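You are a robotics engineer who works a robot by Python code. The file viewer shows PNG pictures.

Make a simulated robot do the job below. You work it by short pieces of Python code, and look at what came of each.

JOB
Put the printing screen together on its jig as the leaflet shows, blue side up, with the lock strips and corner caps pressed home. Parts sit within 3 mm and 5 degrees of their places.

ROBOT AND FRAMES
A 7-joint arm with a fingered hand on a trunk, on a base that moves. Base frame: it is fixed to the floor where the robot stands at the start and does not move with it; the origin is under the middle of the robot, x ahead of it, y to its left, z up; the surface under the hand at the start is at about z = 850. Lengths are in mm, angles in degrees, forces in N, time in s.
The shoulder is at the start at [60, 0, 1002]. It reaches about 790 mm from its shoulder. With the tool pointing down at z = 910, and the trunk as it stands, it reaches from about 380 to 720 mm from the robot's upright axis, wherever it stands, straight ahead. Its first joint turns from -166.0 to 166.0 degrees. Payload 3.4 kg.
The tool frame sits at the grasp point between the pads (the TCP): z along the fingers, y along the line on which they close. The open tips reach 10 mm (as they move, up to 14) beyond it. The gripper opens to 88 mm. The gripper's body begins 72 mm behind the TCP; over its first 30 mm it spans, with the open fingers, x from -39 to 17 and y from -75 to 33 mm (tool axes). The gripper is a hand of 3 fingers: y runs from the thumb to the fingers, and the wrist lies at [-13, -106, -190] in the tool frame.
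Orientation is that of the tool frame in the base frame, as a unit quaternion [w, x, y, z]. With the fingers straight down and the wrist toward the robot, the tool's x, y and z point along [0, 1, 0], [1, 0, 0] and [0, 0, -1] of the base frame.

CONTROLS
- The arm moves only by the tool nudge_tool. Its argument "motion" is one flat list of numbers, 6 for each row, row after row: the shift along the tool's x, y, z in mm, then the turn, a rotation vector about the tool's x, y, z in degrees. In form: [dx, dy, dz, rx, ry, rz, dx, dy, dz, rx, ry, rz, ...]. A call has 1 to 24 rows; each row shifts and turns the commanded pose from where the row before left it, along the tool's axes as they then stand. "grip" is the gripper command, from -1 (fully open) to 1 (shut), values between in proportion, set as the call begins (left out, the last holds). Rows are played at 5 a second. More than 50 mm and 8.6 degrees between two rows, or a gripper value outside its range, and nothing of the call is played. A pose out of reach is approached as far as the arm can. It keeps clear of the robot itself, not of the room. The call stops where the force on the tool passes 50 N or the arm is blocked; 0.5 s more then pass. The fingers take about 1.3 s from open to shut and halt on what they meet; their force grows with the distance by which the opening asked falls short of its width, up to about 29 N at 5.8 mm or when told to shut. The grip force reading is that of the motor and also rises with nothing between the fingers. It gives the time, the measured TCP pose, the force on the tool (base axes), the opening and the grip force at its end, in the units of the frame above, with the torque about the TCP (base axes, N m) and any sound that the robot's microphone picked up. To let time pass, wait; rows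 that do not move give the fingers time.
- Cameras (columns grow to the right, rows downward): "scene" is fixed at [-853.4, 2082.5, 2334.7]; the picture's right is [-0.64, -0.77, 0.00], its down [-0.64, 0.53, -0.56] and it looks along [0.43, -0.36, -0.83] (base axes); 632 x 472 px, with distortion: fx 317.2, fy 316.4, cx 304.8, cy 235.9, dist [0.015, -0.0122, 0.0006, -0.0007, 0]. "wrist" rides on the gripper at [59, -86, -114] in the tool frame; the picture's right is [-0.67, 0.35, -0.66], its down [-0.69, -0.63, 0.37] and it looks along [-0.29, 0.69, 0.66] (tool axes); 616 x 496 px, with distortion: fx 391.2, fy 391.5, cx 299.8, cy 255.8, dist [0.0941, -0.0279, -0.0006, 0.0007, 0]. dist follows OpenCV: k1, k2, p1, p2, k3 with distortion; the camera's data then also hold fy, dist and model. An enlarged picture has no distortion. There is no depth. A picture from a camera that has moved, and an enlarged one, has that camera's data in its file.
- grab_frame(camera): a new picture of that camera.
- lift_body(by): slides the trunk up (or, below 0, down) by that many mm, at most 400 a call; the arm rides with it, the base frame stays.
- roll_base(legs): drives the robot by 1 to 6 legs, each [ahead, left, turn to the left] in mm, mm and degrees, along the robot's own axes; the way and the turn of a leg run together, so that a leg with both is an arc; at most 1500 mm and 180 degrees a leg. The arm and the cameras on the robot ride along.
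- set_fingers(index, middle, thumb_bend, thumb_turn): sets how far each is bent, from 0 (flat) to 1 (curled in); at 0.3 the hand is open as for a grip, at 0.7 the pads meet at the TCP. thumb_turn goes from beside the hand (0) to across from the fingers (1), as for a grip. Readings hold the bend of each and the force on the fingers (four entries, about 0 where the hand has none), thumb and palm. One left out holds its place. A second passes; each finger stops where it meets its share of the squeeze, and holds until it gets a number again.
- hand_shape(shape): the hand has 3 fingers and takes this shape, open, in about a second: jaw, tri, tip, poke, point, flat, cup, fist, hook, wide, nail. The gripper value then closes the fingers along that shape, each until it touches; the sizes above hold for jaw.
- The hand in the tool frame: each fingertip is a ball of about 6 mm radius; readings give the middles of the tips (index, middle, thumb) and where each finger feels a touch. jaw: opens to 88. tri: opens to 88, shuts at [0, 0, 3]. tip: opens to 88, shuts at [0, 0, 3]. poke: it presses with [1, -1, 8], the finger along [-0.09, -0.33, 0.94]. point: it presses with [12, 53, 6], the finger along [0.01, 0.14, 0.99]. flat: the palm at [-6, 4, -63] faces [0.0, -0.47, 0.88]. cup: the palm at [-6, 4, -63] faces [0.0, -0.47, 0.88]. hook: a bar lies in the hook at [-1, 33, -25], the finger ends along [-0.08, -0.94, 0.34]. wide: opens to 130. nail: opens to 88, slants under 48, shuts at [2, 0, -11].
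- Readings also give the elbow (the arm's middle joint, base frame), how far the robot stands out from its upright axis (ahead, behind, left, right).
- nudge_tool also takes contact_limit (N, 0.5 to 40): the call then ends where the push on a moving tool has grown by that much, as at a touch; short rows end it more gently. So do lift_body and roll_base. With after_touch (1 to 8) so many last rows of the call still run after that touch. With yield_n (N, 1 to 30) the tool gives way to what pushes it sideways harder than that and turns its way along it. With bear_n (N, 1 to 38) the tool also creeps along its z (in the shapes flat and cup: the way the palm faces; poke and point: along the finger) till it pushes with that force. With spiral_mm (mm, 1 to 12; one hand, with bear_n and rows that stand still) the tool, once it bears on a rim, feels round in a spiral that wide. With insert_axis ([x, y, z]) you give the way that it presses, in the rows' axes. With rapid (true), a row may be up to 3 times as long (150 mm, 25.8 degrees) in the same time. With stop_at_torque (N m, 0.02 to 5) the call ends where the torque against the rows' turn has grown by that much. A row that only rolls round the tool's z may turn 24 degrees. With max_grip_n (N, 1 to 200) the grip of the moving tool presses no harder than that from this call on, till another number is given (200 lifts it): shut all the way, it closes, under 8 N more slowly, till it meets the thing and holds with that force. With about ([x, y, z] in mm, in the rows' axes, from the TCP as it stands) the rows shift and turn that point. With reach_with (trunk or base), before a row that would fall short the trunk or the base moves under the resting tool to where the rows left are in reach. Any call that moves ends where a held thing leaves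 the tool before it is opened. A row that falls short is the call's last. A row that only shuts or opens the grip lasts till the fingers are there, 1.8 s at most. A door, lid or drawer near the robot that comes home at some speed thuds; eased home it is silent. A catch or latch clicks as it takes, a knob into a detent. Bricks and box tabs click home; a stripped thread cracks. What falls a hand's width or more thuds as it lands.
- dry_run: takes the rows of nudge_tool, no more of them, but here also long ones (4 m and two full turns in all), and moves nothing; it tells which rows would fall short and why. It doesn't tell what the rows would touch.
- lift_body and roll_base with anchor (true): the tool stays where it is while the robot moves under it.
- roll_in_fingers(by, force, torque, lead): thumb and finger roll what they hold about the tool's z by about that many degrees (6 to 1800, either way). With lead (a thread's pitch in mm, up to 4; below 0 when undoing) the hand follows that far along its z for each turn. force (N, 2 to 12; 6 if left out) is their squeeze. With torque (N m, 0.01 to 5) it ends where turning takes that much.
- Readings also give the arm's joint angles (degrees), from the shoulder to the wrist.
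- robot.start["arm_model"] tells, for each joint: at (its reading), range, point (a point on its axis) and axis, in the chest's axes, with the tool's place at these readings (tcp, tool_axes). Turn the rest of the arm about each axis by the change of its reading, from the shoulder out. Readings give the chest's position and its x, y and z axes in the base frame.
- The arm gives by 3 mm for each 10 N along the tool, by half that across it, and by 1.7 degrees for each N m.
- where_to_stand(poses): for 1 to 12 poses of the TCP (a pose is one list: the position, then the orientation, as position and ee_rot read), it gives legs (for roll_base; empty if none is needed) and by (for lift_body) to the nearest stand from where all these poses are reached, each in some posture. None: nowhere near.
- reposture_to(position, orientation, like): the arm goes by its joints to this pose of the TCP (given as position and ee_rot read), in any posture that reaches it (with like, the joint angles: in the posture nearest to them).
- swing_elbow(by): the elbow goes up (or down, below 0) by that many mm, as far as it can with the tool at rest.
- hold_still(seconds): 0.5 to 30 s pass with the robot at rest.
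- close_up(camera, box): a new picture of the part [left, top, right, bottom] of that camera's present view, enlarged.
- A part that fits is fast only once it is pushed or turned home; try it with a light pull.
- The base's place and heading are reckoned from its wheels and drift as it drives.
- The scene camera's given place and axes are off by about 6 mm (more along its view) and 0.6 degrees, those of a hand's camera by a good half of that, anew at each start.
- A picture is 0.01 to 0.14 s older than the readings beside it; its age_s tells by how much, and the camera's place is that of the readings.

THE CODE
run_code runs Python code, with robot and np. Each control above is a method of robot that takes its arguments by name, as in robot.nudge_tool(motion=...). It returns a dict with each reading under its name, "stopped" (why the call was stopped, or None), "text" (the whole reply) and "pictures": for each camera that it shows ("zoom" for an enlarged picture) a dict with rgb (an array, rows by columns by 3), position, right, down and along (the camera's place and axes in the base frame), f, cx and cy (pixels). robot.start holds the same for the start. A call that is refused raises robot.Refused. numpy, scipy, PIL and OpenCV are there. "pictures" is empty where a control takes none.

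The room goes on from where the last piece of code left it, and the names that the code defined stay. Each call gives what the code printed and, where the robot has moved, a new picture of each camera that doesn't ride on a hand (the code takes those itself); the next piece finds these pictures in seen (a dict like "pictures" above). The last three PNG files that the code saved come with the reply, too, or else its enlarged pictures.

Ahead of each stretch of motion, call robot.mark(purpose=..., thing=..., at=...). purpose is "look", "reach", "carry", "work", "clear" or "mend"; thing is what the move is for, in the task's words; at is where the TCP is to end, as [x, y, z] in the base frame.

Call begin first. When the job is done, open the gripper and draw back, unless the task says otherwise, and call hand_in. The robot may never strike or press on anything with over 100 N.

Request:
begin()

```text
The code runs in /workdir/runs/start0.
time: 0.0
position: [395.1, -72.2, 1146.0]
ee_rot: [0.0, 0.708, 0.706, 0.0]
contact_force: [-0.8, -0.1, -0.6]
torque: [0.0, -0.02, 0.0]
gripper_width: 87.6
grasp_force: 0.1
shape: jaw
bend: [0.3, 0.3, 0.3, 0.97]
finger forces: [0.0, 0.1, 0.0, 0.0, 0.0, 0.0]
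fingertips: [[5.4, 48.9, 2.3], [-8.9, 50.0, 2.6], [0.8, -49.5, 0.8]]
joint angles: [12.4, -20.0, -5.6, 101.9, 10.1, 63.0, -20.1]
elbow: [2.9, 9.5, 1260.1]
trunk travel left (down, up): [-475.0, 115.0]
robot x, y, heading: [-0.2, 1.2, 0.1]
stands out: [460.0, 245.0, 238.0, 237.0]
chest position: [-0.6, 0.0, 1001.8]
chest axes: [[1.0, 0.0, 0.0007], [0.0, 1.0, -0.0005], [-0.0007, 0.0005, 1.0]]
at 0 s; pictures: scene
```

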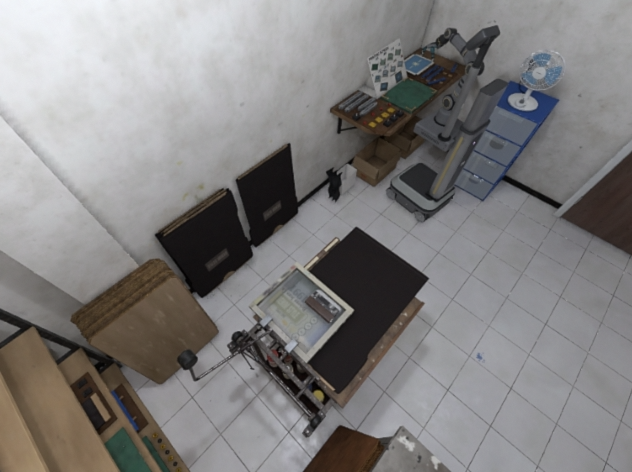

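```python
print(robot.start.keys())
print(robot.start['arm_model'])
r=robot.close_up(camera='scene',box=[320,20,480,140])
from PIL import Image
Image.fromarray(r['pictures']['zoom']['rgb']).save('z1.png')
print({k:v for k,v in r['pictures']['zoom'].items() if k!='rgb'})
r=robot.grab_frame(camera='wrist')
Image.fromarray(r['pictures']['wrist']['rgb']).save('w1.png')
print({k:v for k,v in r['pictures']['wrist'].items() if k!='rgb'})
print(r['text'])
```

```text
dict_keys(['stopped', 'text', 'time', 'position', 'ee_rot', 'contact_force', 'torque', 'gripper_width', 'grasp_force', 'shape', 'bend', 'finger forces', 'fingertips', 'joint angles', 'elbow', 'trunk travel left (down, up)', 'robot x, y, heading', 'stands out', 'chest position', 'chest axes', 'pictures', 'arm_model'])
{'at': [12.44, -20.05, -5.63, 101.88, 10.11, 62.97, -20.1], 'range': [[-164.0, 164.0], [-84.0, 118.0], [-147.0, 147.0], [2.0, 147.0], [-164.0, 164.0], [-115.0, 115.0], [-172.0, 172.0]], 'point': [[60.6, -0.4, -153.2], [60.7, -0.5, 0.3], [34.6, 5.3, 73.7], [4.3, 8.5, 256.6], [93.0, -21.6, 304.4], [291.9, -86.2, 333.9], [334.0, -86.2, 278.0]], 'axis': [[-0.0007, 0.0005, -1.0], [0.2154, 0.9765, 0.0003], [-0.3341, 0.0734, 0.9397], [0.3043, 0.952, 0.0338], [0.9417, -0.306, 0.1397], [0.2744, 0.9391, 0.2071], [0.6013, 0.0005, -0.799]], 'slides': [False, False, False, False, False, False, False], 'tcp': [397.7, -73.4, 144.1], 'tool_axes': [[-0.0002, 1.0, 0.0005], [1.0, 0.0002, -0.0006], [-0.0006, 0.0005, -1.0]]}
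{'position': array([-853.4, 2082.5, 2334.7]), 'right': array([-0.6398, -0.7685,  0.    ]), 'down': array([-0.6373,  0.5306, -0.5589]), 'along': array([ 0.4295, -0.3576, -0.8292]), 'f': 1248.2, 'cx': -58.2, 'cy': 849.8, 'age_s': 0.023}
{'position': array([ 309.7,  -13.9, 1260.2]), 'right': array([ 0.3502, -0.6677,  0.6568]), 'down': array([-0.628 , -0.6877, -0.3644]), 'along': array([ 0.695 , -0.2849, -0.6601]), 'f': 391.2, 'cx': 299.8, 'cy': 255.8, 'fy': 391.5, 'dist': array([ 0.0941, -0.0279, -0.0006,  0.0007,  0.    ]), 'model': 'radial', 'age_s': 0.021}
taken
at 0 s; pictures: z1.png, w1.png
```

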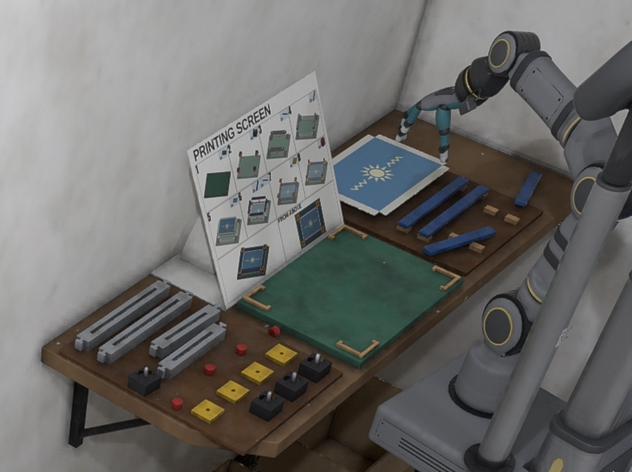

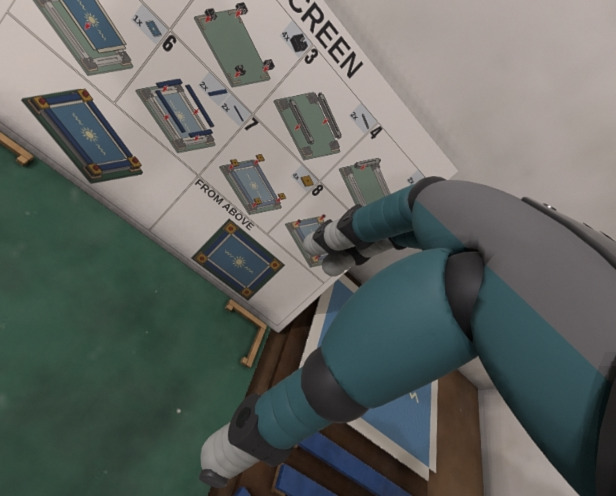

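```python
def cu(cam,box,name):
    r=robot.close_up(camera=cam,box=box)
    p=r['pictures']['zoom']
    Image.fromarray(p['rgb']).save(name)
    print(name,p['rgb'].shape,{k:v for k,v in p.items() if k!='rgb'})
    return p
a=cu('scene',[360,35,420,100],'z1.png')
b=cu('scene',[325,80,415,145],'z2.png')
c=cu('scene',[385,40,470,110],'z3.png')
```

```text
z1.png (472, 632, 3) {'position': array([-853.4, 2082.5, 2334.7]), 'right': array([-0.6398, -0.7685,  0.    ]), 'down': array([-0.6373,  0.5306, -0.5589]), 'along': array([ 0.4295, -0.3576, -0.8292]), 'f': 2310.6, 'cx': -303.7, 'cy': 1463.0, 'age_s': 0.023}
z2.png (472, 632, 3) {'position': array([-853.4, 2082.5, 2334.7]), 'right': array([-0.6398, -0.7685,  0.    ]), 'down': array([-0.6373,  0.5306, -0.5589]), 'along': array([ 0.4295, -0.3576, -0.8292]), 'f': 2232.3, 'cx': -142.6, 'cy': 1105.2, 'age_s': 0.023}
z3.png (472, 632, 3) {'position': array([-853.4, 2082.5, 2334.7]), 'right': array([-0.6398, -0.7685,  0.    ]), 'down': array([-0.6373,  0.5306, -0.5589]), 'along': array([ 0.4295, -0.3576, -0.8292]), 'f': 2141.3, 'cx': -510.6, 'cy': 1322.4, 'age_s': 0.023}
at 0 s; pictures: z1.png, z2.png, z3.png
```

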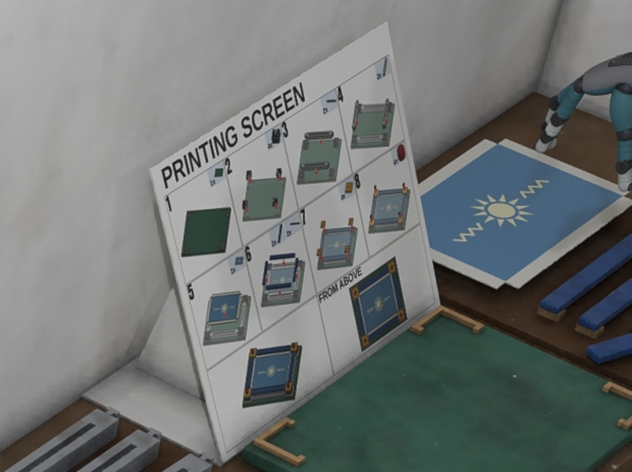

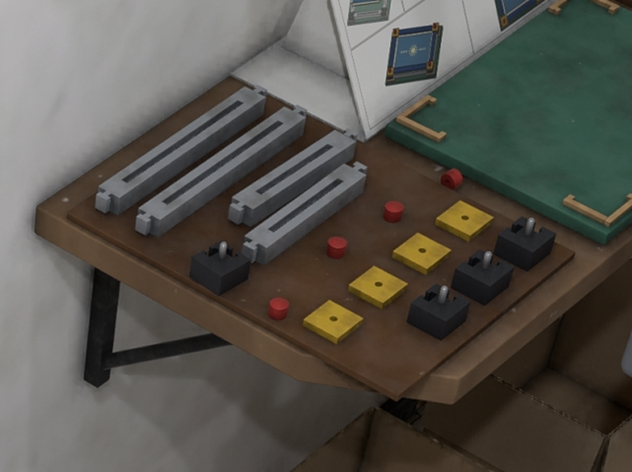

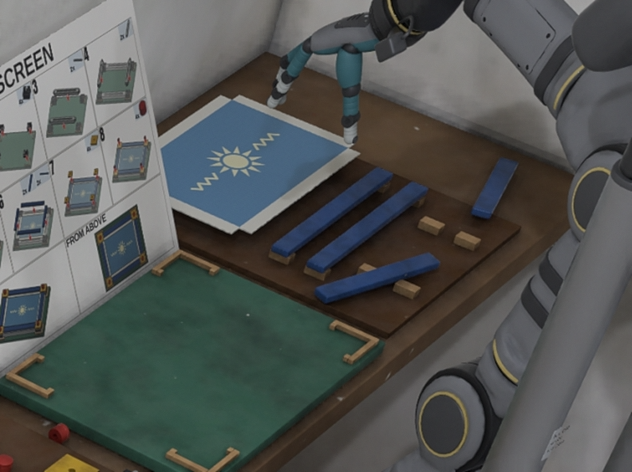

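```python
a=cu('wrist',[170,0,370,160],'z1.png')
b=cu('wrist',[10,0,260,200],'z2.png')
c=cu('wrist',[180,130,420,320],'z3.png')
```

```text
z1.png (500, 616, 3) {'position': array([ 309.7,  -13.9, 1260.2]), 'right': array([ 0.3502, -0.6677,  0.6568]), 'down': array([-0.628 , -0.6877, -0.3644]), 'along': array([ 0.695 , -0.2849, -0.6601]), 'f': 1219.8, 'cx': 398.9, 'cy': 773.6, 'age_s': 0.021}
z2.png (500, 616, 3) {'position': array([ 309.7,  -13.9, 1260.2]), 'right': array([ 0.3502, -0.6677,  0.6568]), 'down': array([-0.628 , -0.6877, -0.3644]), 'along': array([ 0.695 , -0.2849, -0.6601]), 'f': 1004.4, 'cx': 715.0, 'cy': 635.9, 'age_s': 0.021}
z3.png (500, 616, 3) {'position': array([ 309.7,  -13.9, 1260.2]), 'right': array([ 0.3502, -0.6677,  0.6568]), 'down': array([-0.628 , -0.6877, -0.3644]), 'along': array([ 0.695 , -0.2849, -0.6601]), 'f': 1013.0, 'cx': 307.6, 'cy': 328.4, 'age_s': 0.021}
at 0 s; pictures: z1.png, z2.png, z3.png
```

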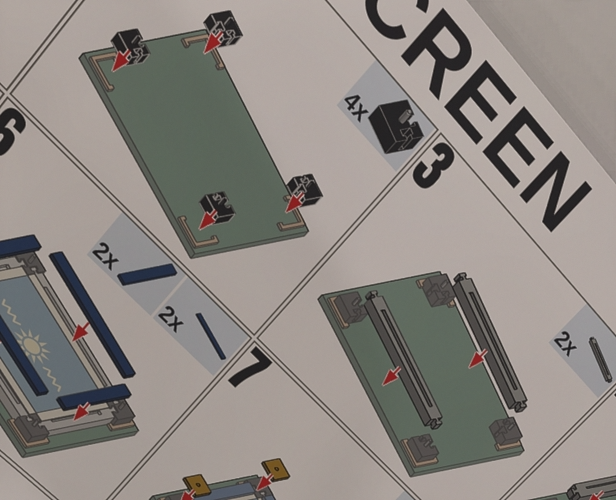

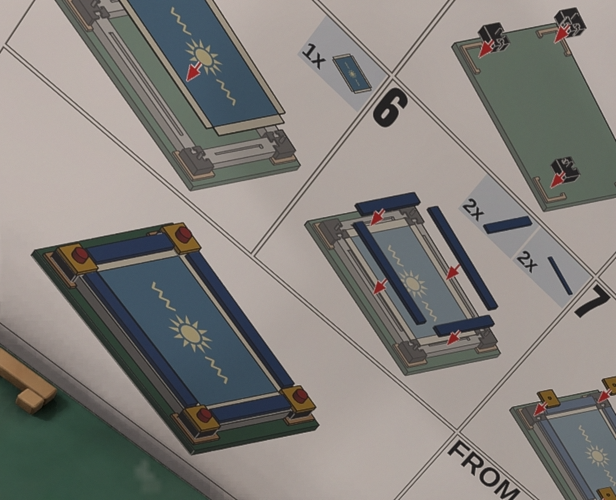

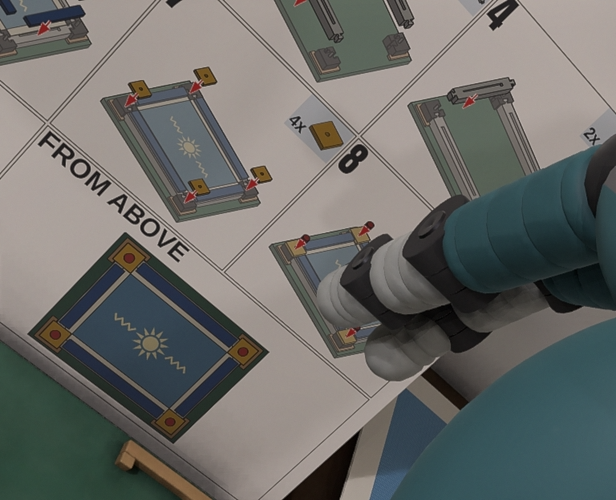

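```python
import cv2
from scipy.spatial.transform import Rotation as Rot
np.set_printoptions(precision=2,suppress=True,linewidth=160)
def cuq(cam,box):
    return robot.close_up(camera=cam,box=[float(x) for x in box])['pictures']['zoom']
def proj(p,P):
    P=np.atleast_2d(np.asarray(P,float))-p['position']
    x=P@p['right'];y=P@p['down'];z=P@p['along']
    x=x/z;y=y/z
    if 'dist' in p and p['dist'] is not None:
        k1,k2,p1,p2,k3=p['dist'];r2=x*x+y*y
        d=1+k1*r2+k2*r2*r2+k3*r2**3
        x,y=x*d+2*p1*x*y+p2*(r2+2*x*x),y*d+p1*(r2+2*y*y)+2*p2*x*y
    return np.stack([p['cx']+p['f']*x,p['cy']+p.get('fy',p['f'])*y],1)
def ray(p,u,v):
    x=(u-p['cx'])/p['f'];y=(v-p['cy'])/p.get('fy',p['f'])
    if 'dist' in p and p['dist'] is not None:
        K=np.eye(3)
        x,y=cv2.undistortPoints(np.array([[[x,y]]],float),K,np.array(p['dist'],float))[0,0]
    d=x*p['right']+y*p['down']+p['along']
    return d/np.linalg.norm(d)
def hit(p,u,v,z):
    d=ray(p,u,v);return p['position']+d*(z-p['position'][2])/d[2]
def reproj(p,center,fwd_up=None,fov=20,size=(700,700)):
    # virtual camera at same place, level horizon
    al=np.asarray(center,float);al=al/np.linalg.norm(al)
    ri=np.cross(al,[0,0,1]);ri/=np.linalg.norm(ri);dn=np.cross(al,ri)
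    f=size[0]/2/np.tan(np.radians(fov/2))
    u,v=np.meshgrid(np.arange(size[0]),np.arange(size[1]))
    D=((u-size[0]/2)/f)[...,None]*ri+((v-size[1]/2)/f)[...,None]*dn+al
    uv=proj(p,D.reshape(-1,3)*100+p['position']).reshape(size[1],size[0],2).astype(np.float32)
    img=cv2.remap(p['rgb'],uv[...,0],uv[...,1],cv2.INTER_CUBIC)
    return dict(rgb=img,position=p['position'],right=ri,down=dn,along=al,f=f,cx=size[0]/2,cy=size[1]/2)
def sv(name,img):
    if isinstance(img,dict): img=img['rgb']
    Image.fromarray(img).save(name)
def lev(cam,box,name,size=(900,900)):
    p=cuq(cam,box)
    h,w=p['rgb'].shape[:2]
    q=reproj(p,ray(p,w/2,h/2),fov=np.degrees(2*np.arctan(w/2/p['f'])),size=size)
    sv(name,q);return q
lev('wrist',[185,0,305,97],'z1.png')
lev('wrist',[260,70,365,165],'z2.png')
lev('wrist',[120,65,245,165],'z3.png')
```

```text
at 0 s; pictures: z1.png, z2.png, z3.png
```

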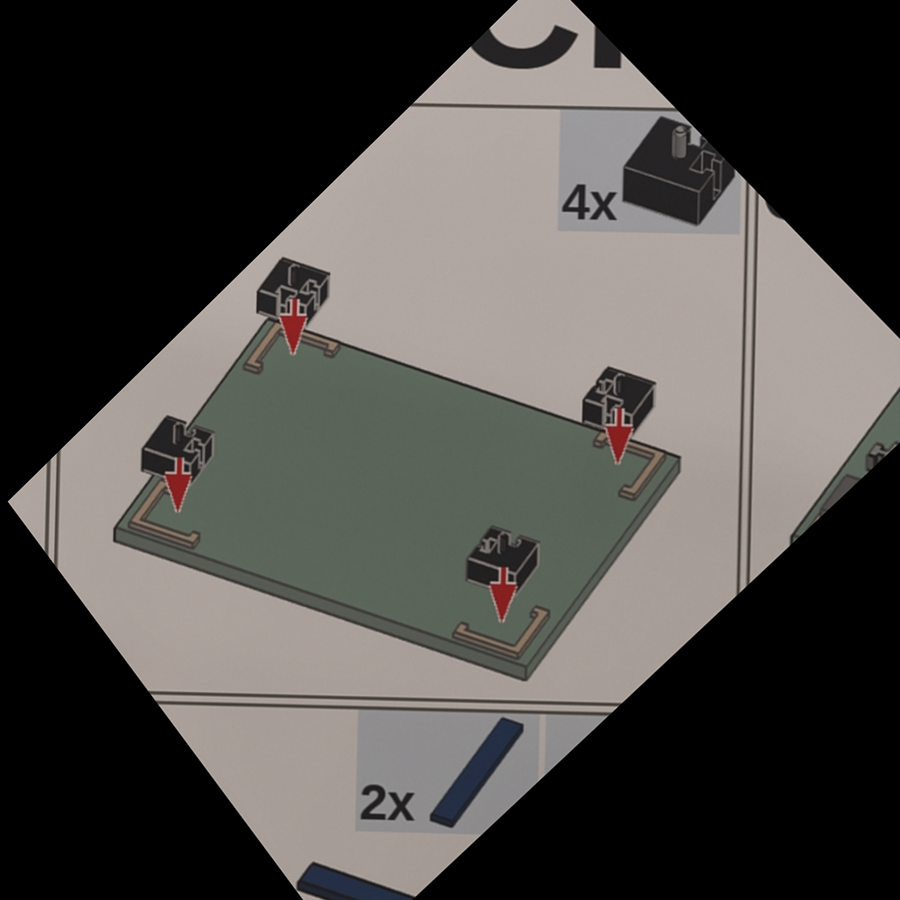

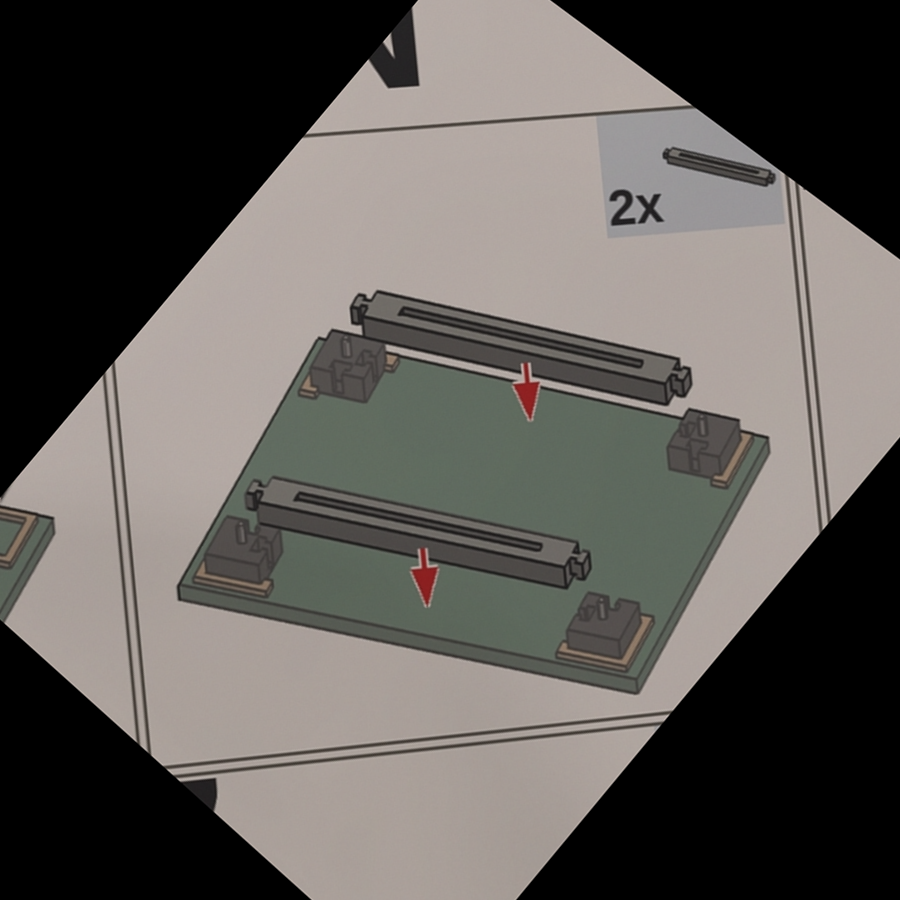

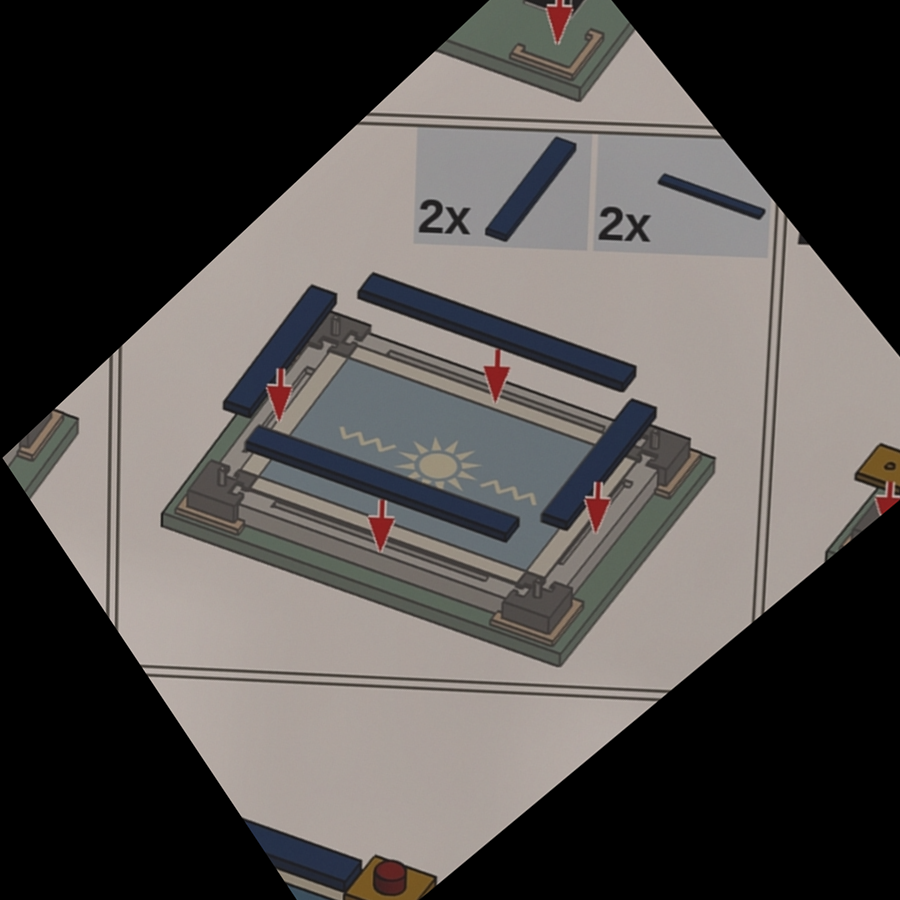

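```python
lev('wrist',[15,75,150,195],'z1.png')
lev('wrist',[205,140,320,225],'z2.png')
lev('wrist',[185,210,295,305],'z3.png')
```

```text
at 0 s; pictures: z1.png, z2.png, z3.png
```

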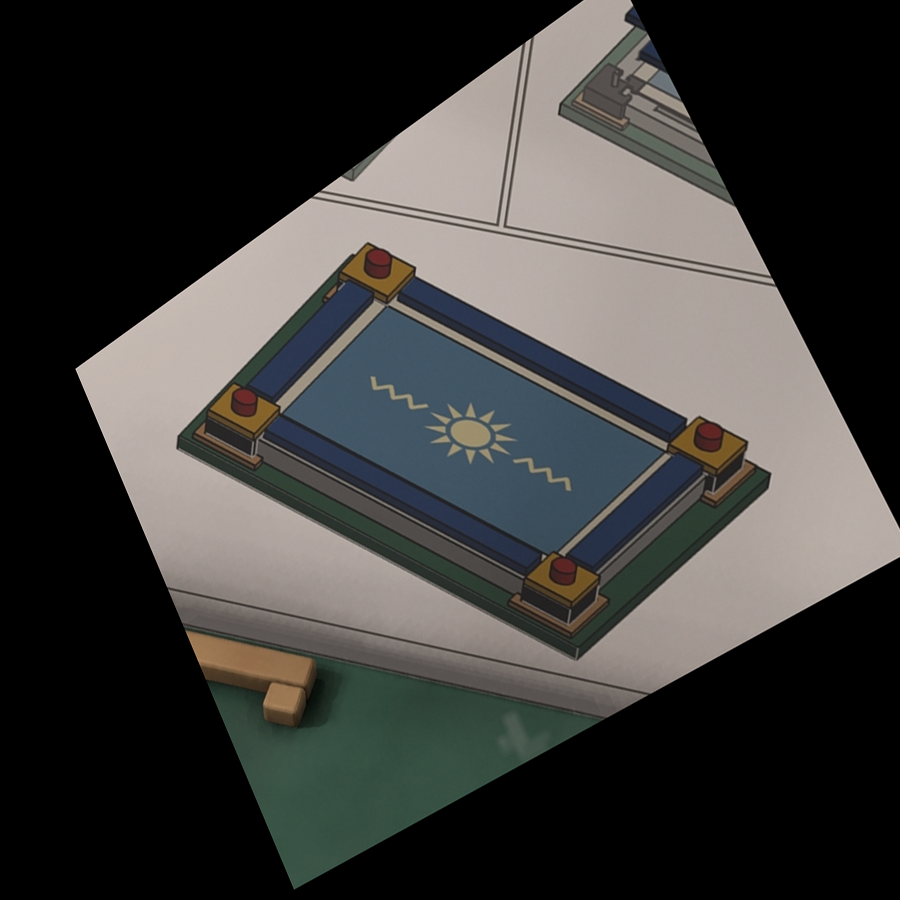

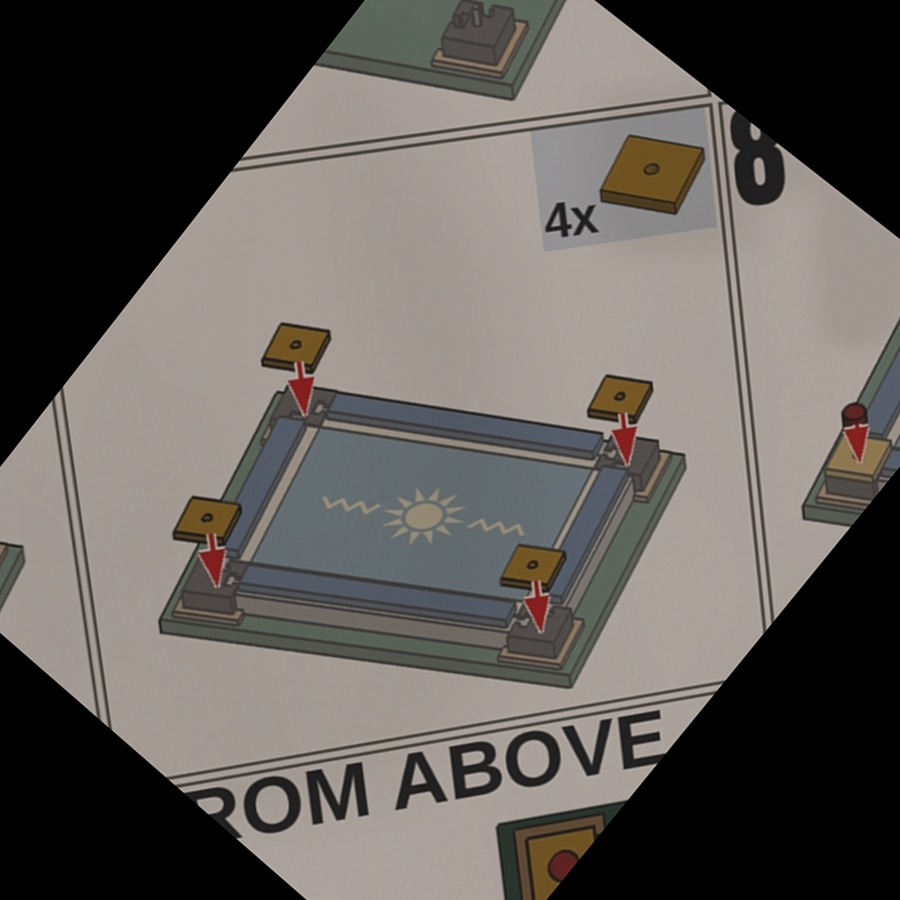

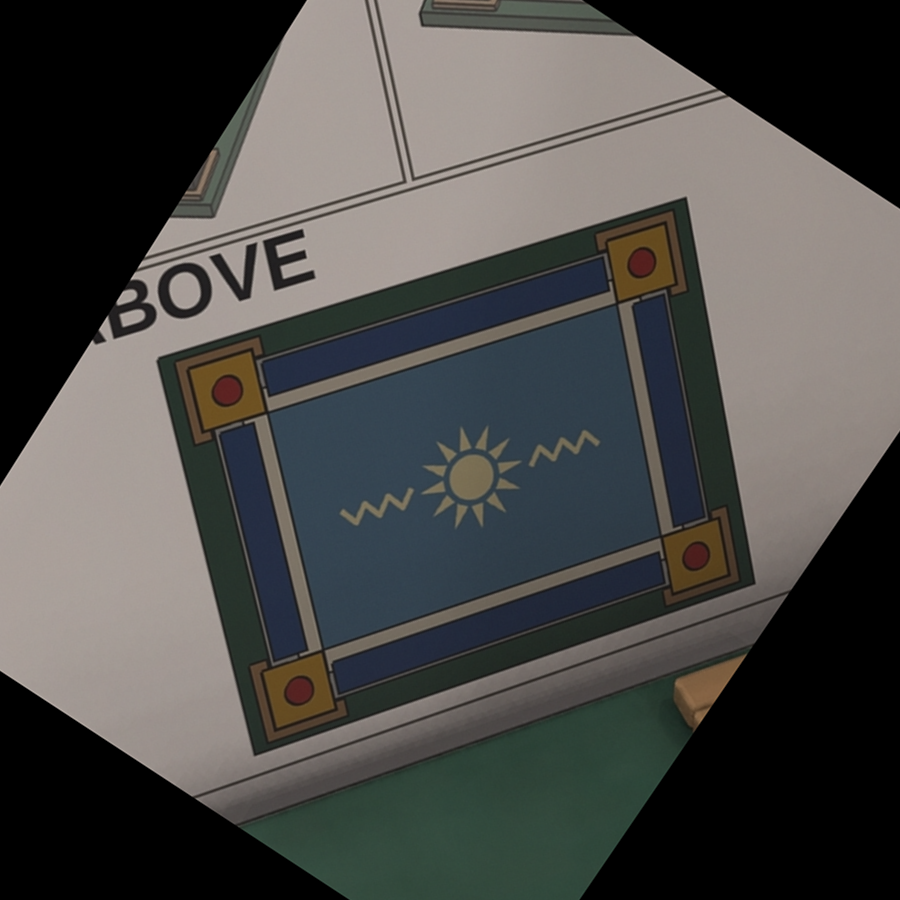

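```python
lev('wrist',[35,0,175,90],'z1.png')
lev('wrist',[265,10,325,70],'z2.png')
lev('wrist',[275,150,395,280],'z3.png')
```

```text
at 0 s; pictures: z1.png, z2.png, z3.png
```

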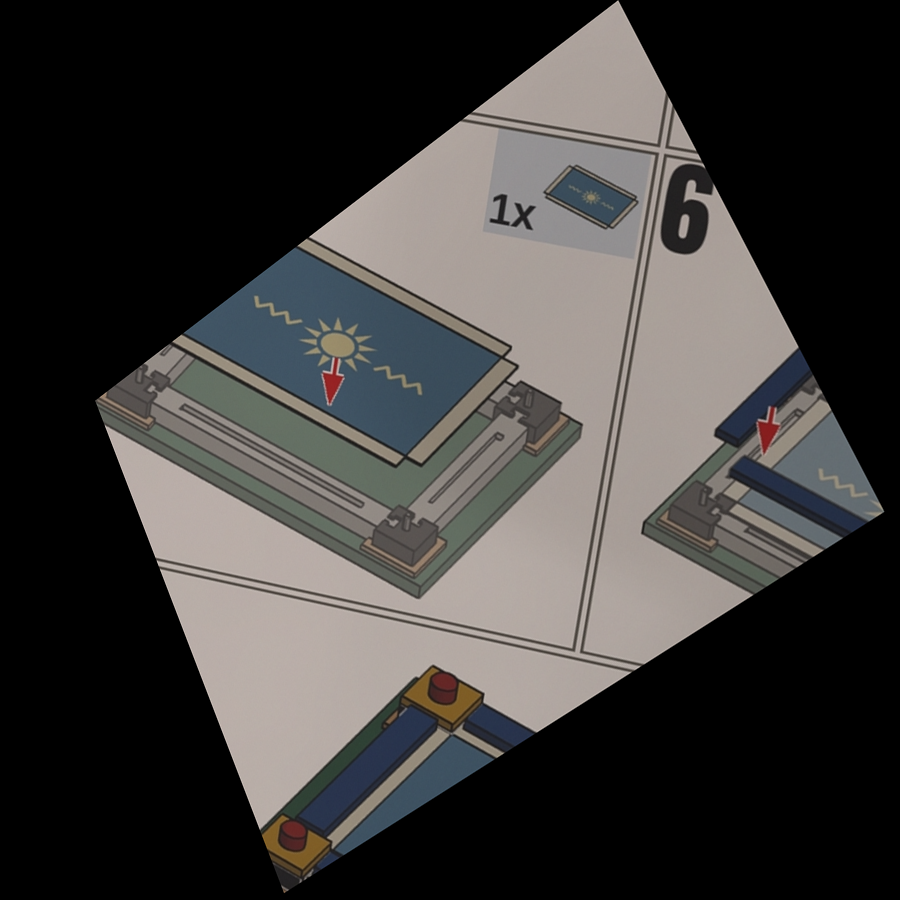

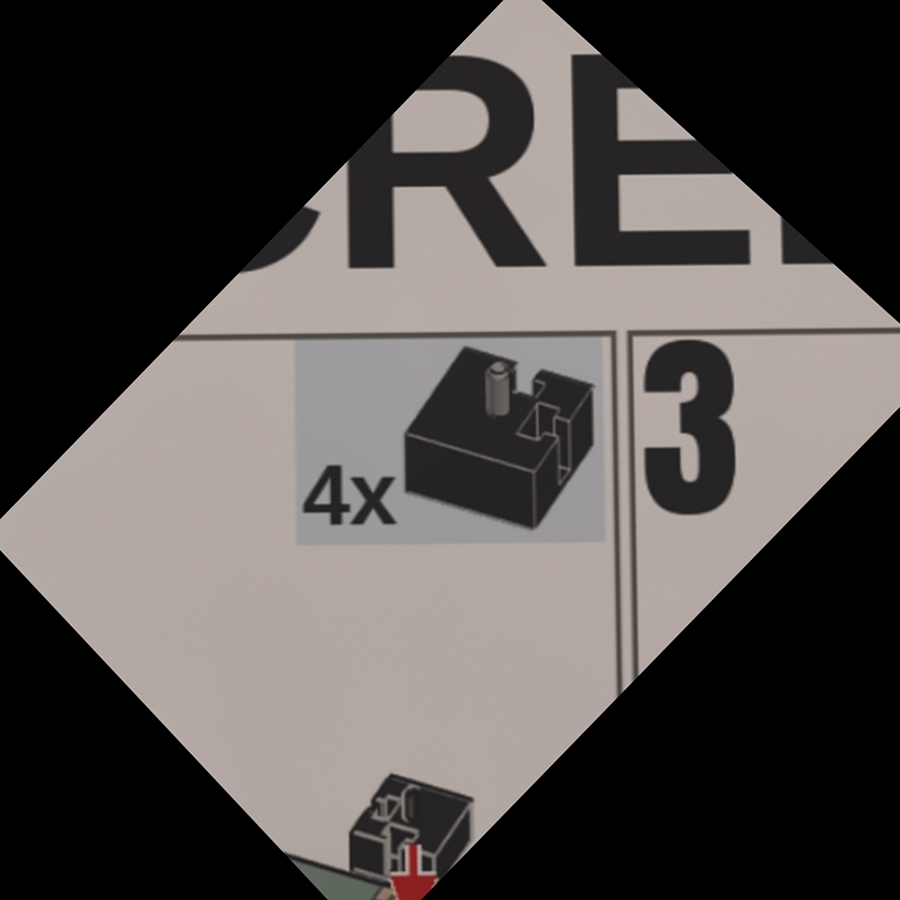

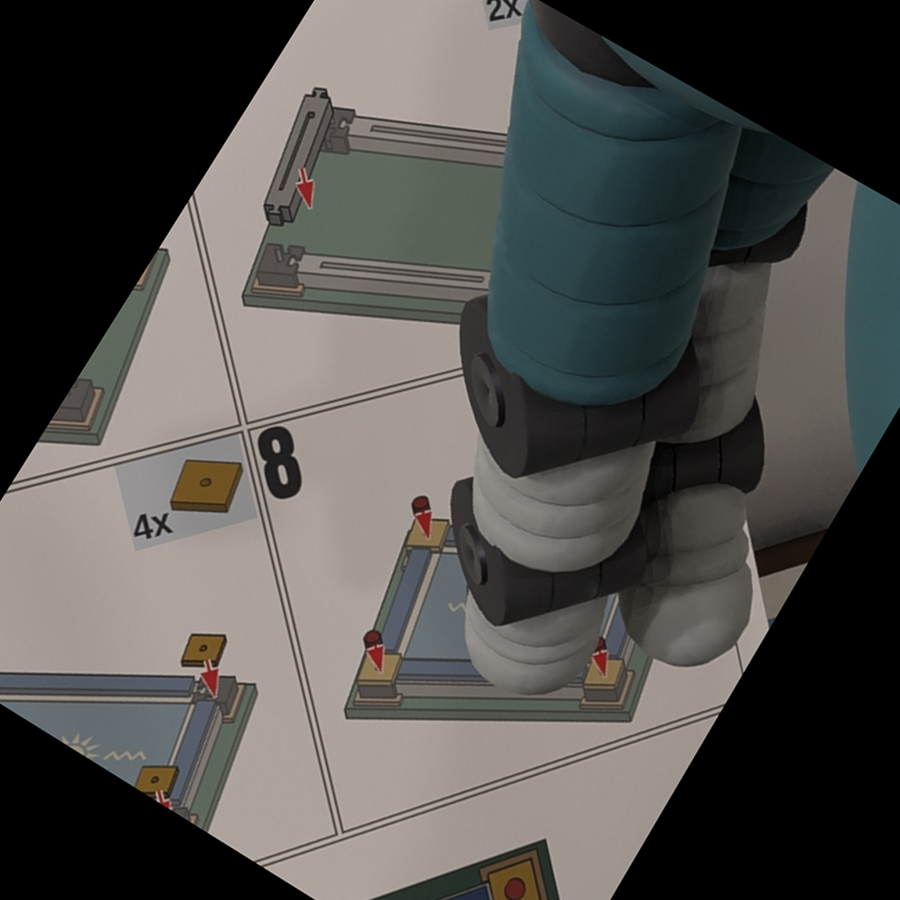

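```python
def ortho(p,xr,yr,z,s=2.0,grid=50,name=None):
    # picture: up = +x, right = -y
    W=int((yr[1]-yr[0])*s);H=int((xr[1]-xr[0])*s)
    u,v=np.meshgrid(np.arange(W),np.arange(H))
    P=np.stack([xr[1]-v/s,yr[1]-u/s,np.full(u.shape,float(z))],-1).reshape(-1,3)
    uv=proj(p,P).reshape(H,W,2).astype(np.float32)
    img=cv2.remap(p['rgb'],uv[...,0],uv[...,1],cv2.INTER_CUBIC)
    img=np.ascontiguousarray(img)
    if grid:
        ov=img.copy()
        for x in np.arange(np.ceil(xr[0]/grid)*grid,xr[1],grid):
            vv=int(round((xr[1]-x)*s));cv2.line(ov,(0,vv),(W,vv),(255,255,255),1);cv2.putText(img,str(int(x)),(2,vv-2),0,0.4,(255,255,0),1);cv2.putText(ov,str(int(x)),(2,vv-2),0,0.4,(255,255,0),1)
        for y in np.arange(np.ceil(yr[0]/grid)*grid,yr[1],grid):
            uu=int(round((yr[1]-y)*s));cv2.line(ov,(uu,0),(uu,H),(255,255,255),1);cv2.putText(img,str(int(y)),(uu+2,12),0,0.4,(255,255,0),1);cv2.putText(ov,str(int(y)),(uu+2,12),0,0.4,(255,255,0),1)
        img=cv2.addWeighted(img,0.75,ov,0.25,0)
    if name: sv(name,img)
    return img
S0=cuq('scene',[325,30,480,145])
ortho(S0,[150,900],[-700,750],850,s=1.0,name='z1.png')
SL=cuq('scene',[325,75,430,153]);SR=cuq('scene',[380,40,485,118])
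ortho(SL,[250,800],[100,700],860,s=1.8,name='z2.png')
ortho(SR,[250,800],[-620,220],860,s=1.6,name='z3.png')
```

```text
at 0 s; pictures: z1.png, z2.png, z3.png
```

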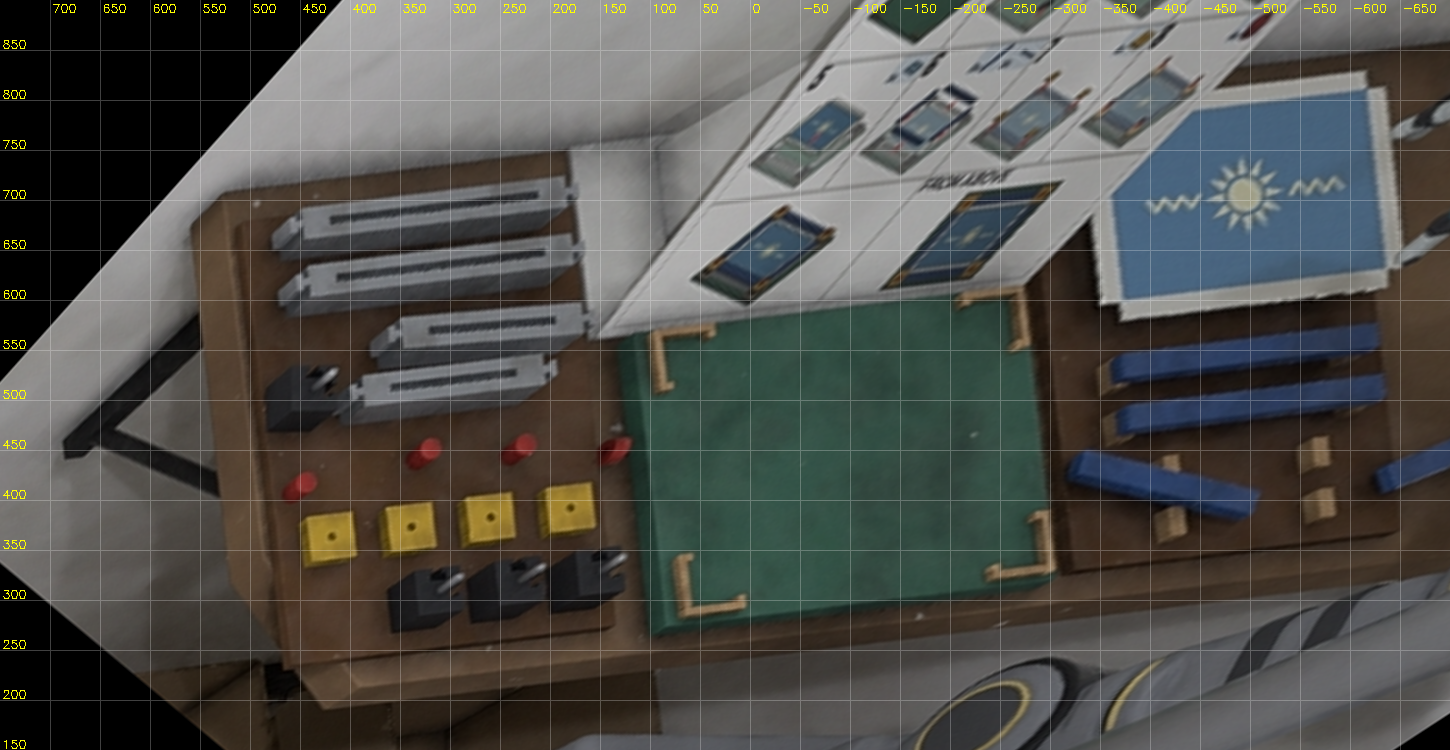

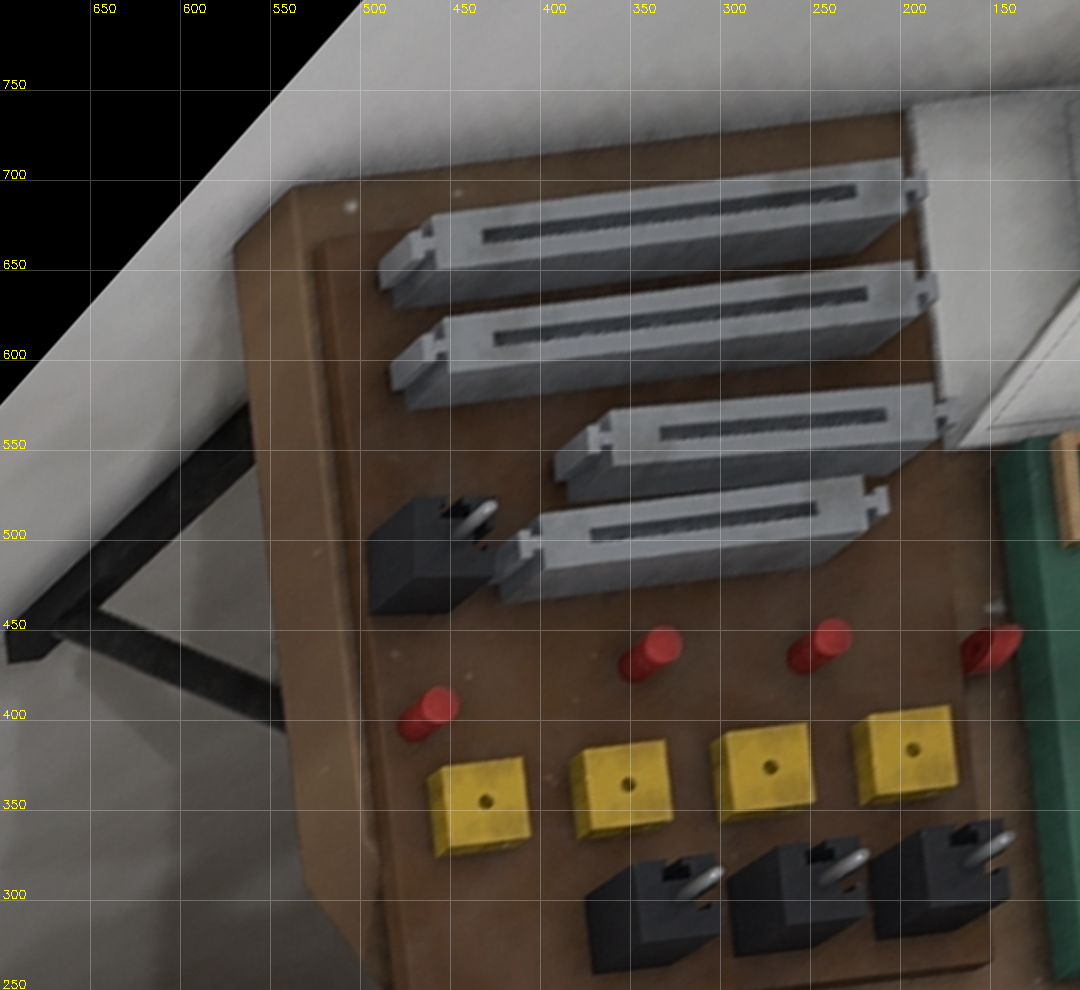

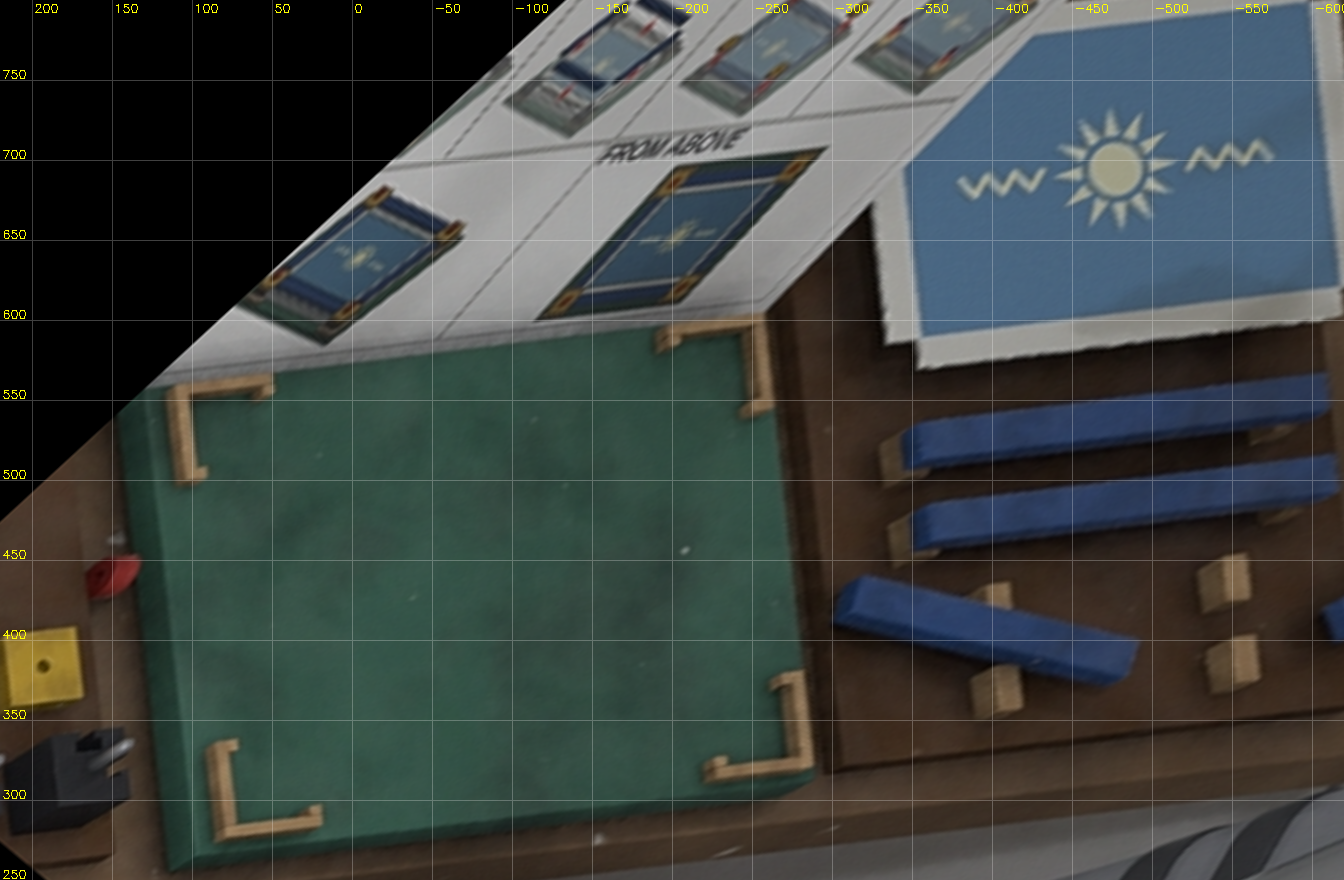

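```python
W0=robot.grab_frame(camera='wrist')['pictures']['wrist']
ortho(W0,[250,800],[-620,220],866,s=1.4,name='z1.png')
a=cu('scene',[420,55,470,95],'z2.png')
b=cu('scene',[365,95,410,135],'z3.png')
```

```text
z2.png (472, 632, 3) {'position': array([-853.4, 2082.5, 2334.7]), 'right': array([-0.64, -0.77,  0.  ]), 'down': array([-0.64,  0.53, -0.56]), 'along': array([ 0.43, -0.36, -0.83]), 'f': 3747.3, 'cx': -1336.6, 'cy': 2136.6, 'age_s': 0.023}
z3.png (472, 632, 3) {'position': array([-853.4, 2082.5, 2334.7]), 'right': array([-0.64, -0.77,  0.  ]), 'down': array([-0.64,  0.53, -0.56]), 'along': array([ 0.43, -0.36, -0.83]), 'f': 3747.3, 'cx': -660.2, 'cy': 1666.2, 'age_s': 0.023}
at 0 s; pictures: z1.png, z2.png, z3.png
```

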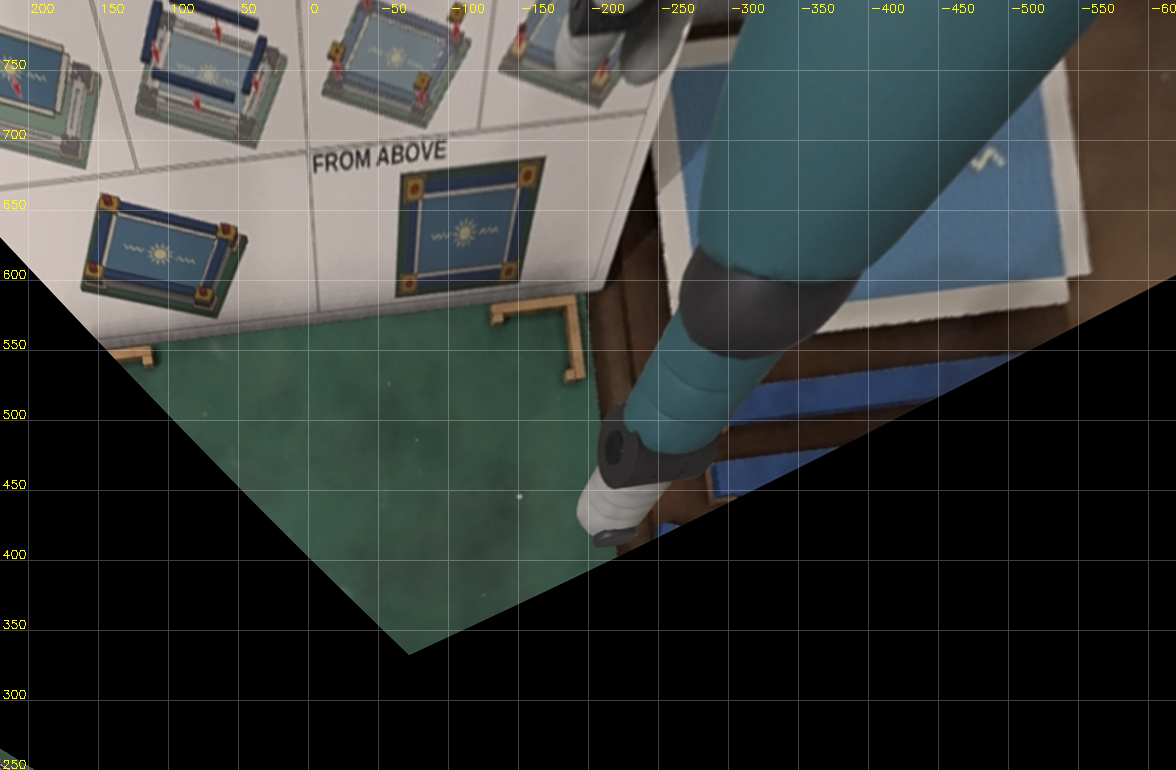

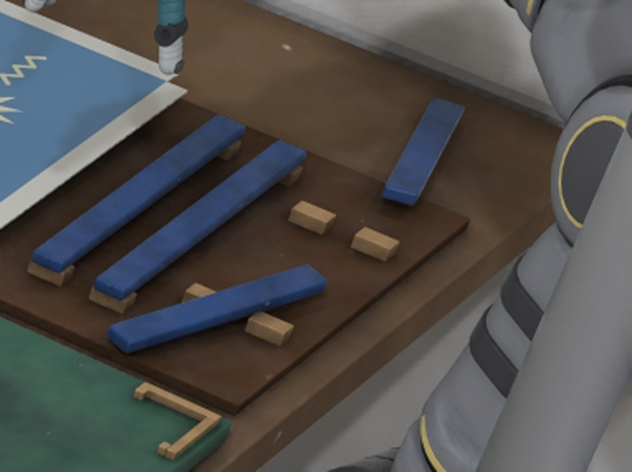

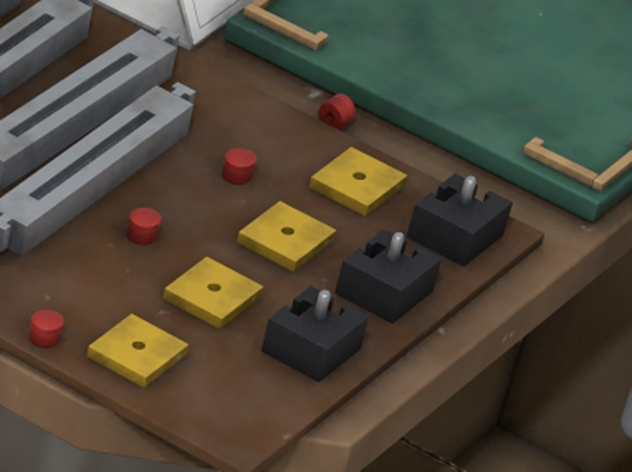

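```python
def q2R(q): return Rot.from_quat([q[1],q[2],q[3],q[0]]).as_matrix()
def R2q(R):
    q=Rot.from_matrix(R).as_quat();return [float(q[3]),float(q[0]),float(q[1]),float(q[2])]
st=robot.start
R0=q2R(st['ee_rot']);P0=np.array(st['position'])
tips=np.array(st['fingertips'])@R0.T+P0
p=cuq('scene',[410,35,450,65])
img=p['rgb'].copy()
uv=proj(p,tips);print(uv,p['f'])
for a in uv: cv2.circle(img,tuple(int(round(x)) for x in a),int(6*p['f']/2700),(255,0,0),1)
sv('z1.png',img)
img=W0['rgb'].copy()
uv=proj(W0,tips);print(uv)
for a,t in zip(uv,tips):
    d=(t-W0['position'])@W0['along']
    cv2.circle(img,tuple(int(round(x)) for x in a),int(6*W0['f']/d),(255,0,0),1)
sv('z2.png',cv2.resize(img,None,fx=2,fy=2,interpolation=cv2.INTER_CUBIC))
a=cu('scene',[395,45,445,85],'z3.png')
```

```text
[[129.08 348.44]
 [146.23 338.41]
 [301.4  424.79]] 4820.8
[[312.33 244.34]
 [332.   263.74]
 [215.56 456.97]]
z3.png (472, 632, 3) {'position': array([-853.4, 2082.5, 2334.7]), 'right': array([-0.64, -0.77,  0.  ]), 'down': array([-0.64,  0.53, -0.56]), 'along': array([ 0.43, -0.36, -0.83]), 'f': 3755.2, 'cx': -1045.1, 'cy': 2259.5, 'age_s': 0.023}
at 0 s; pictures: z1.png, z2.png, z3.png
```

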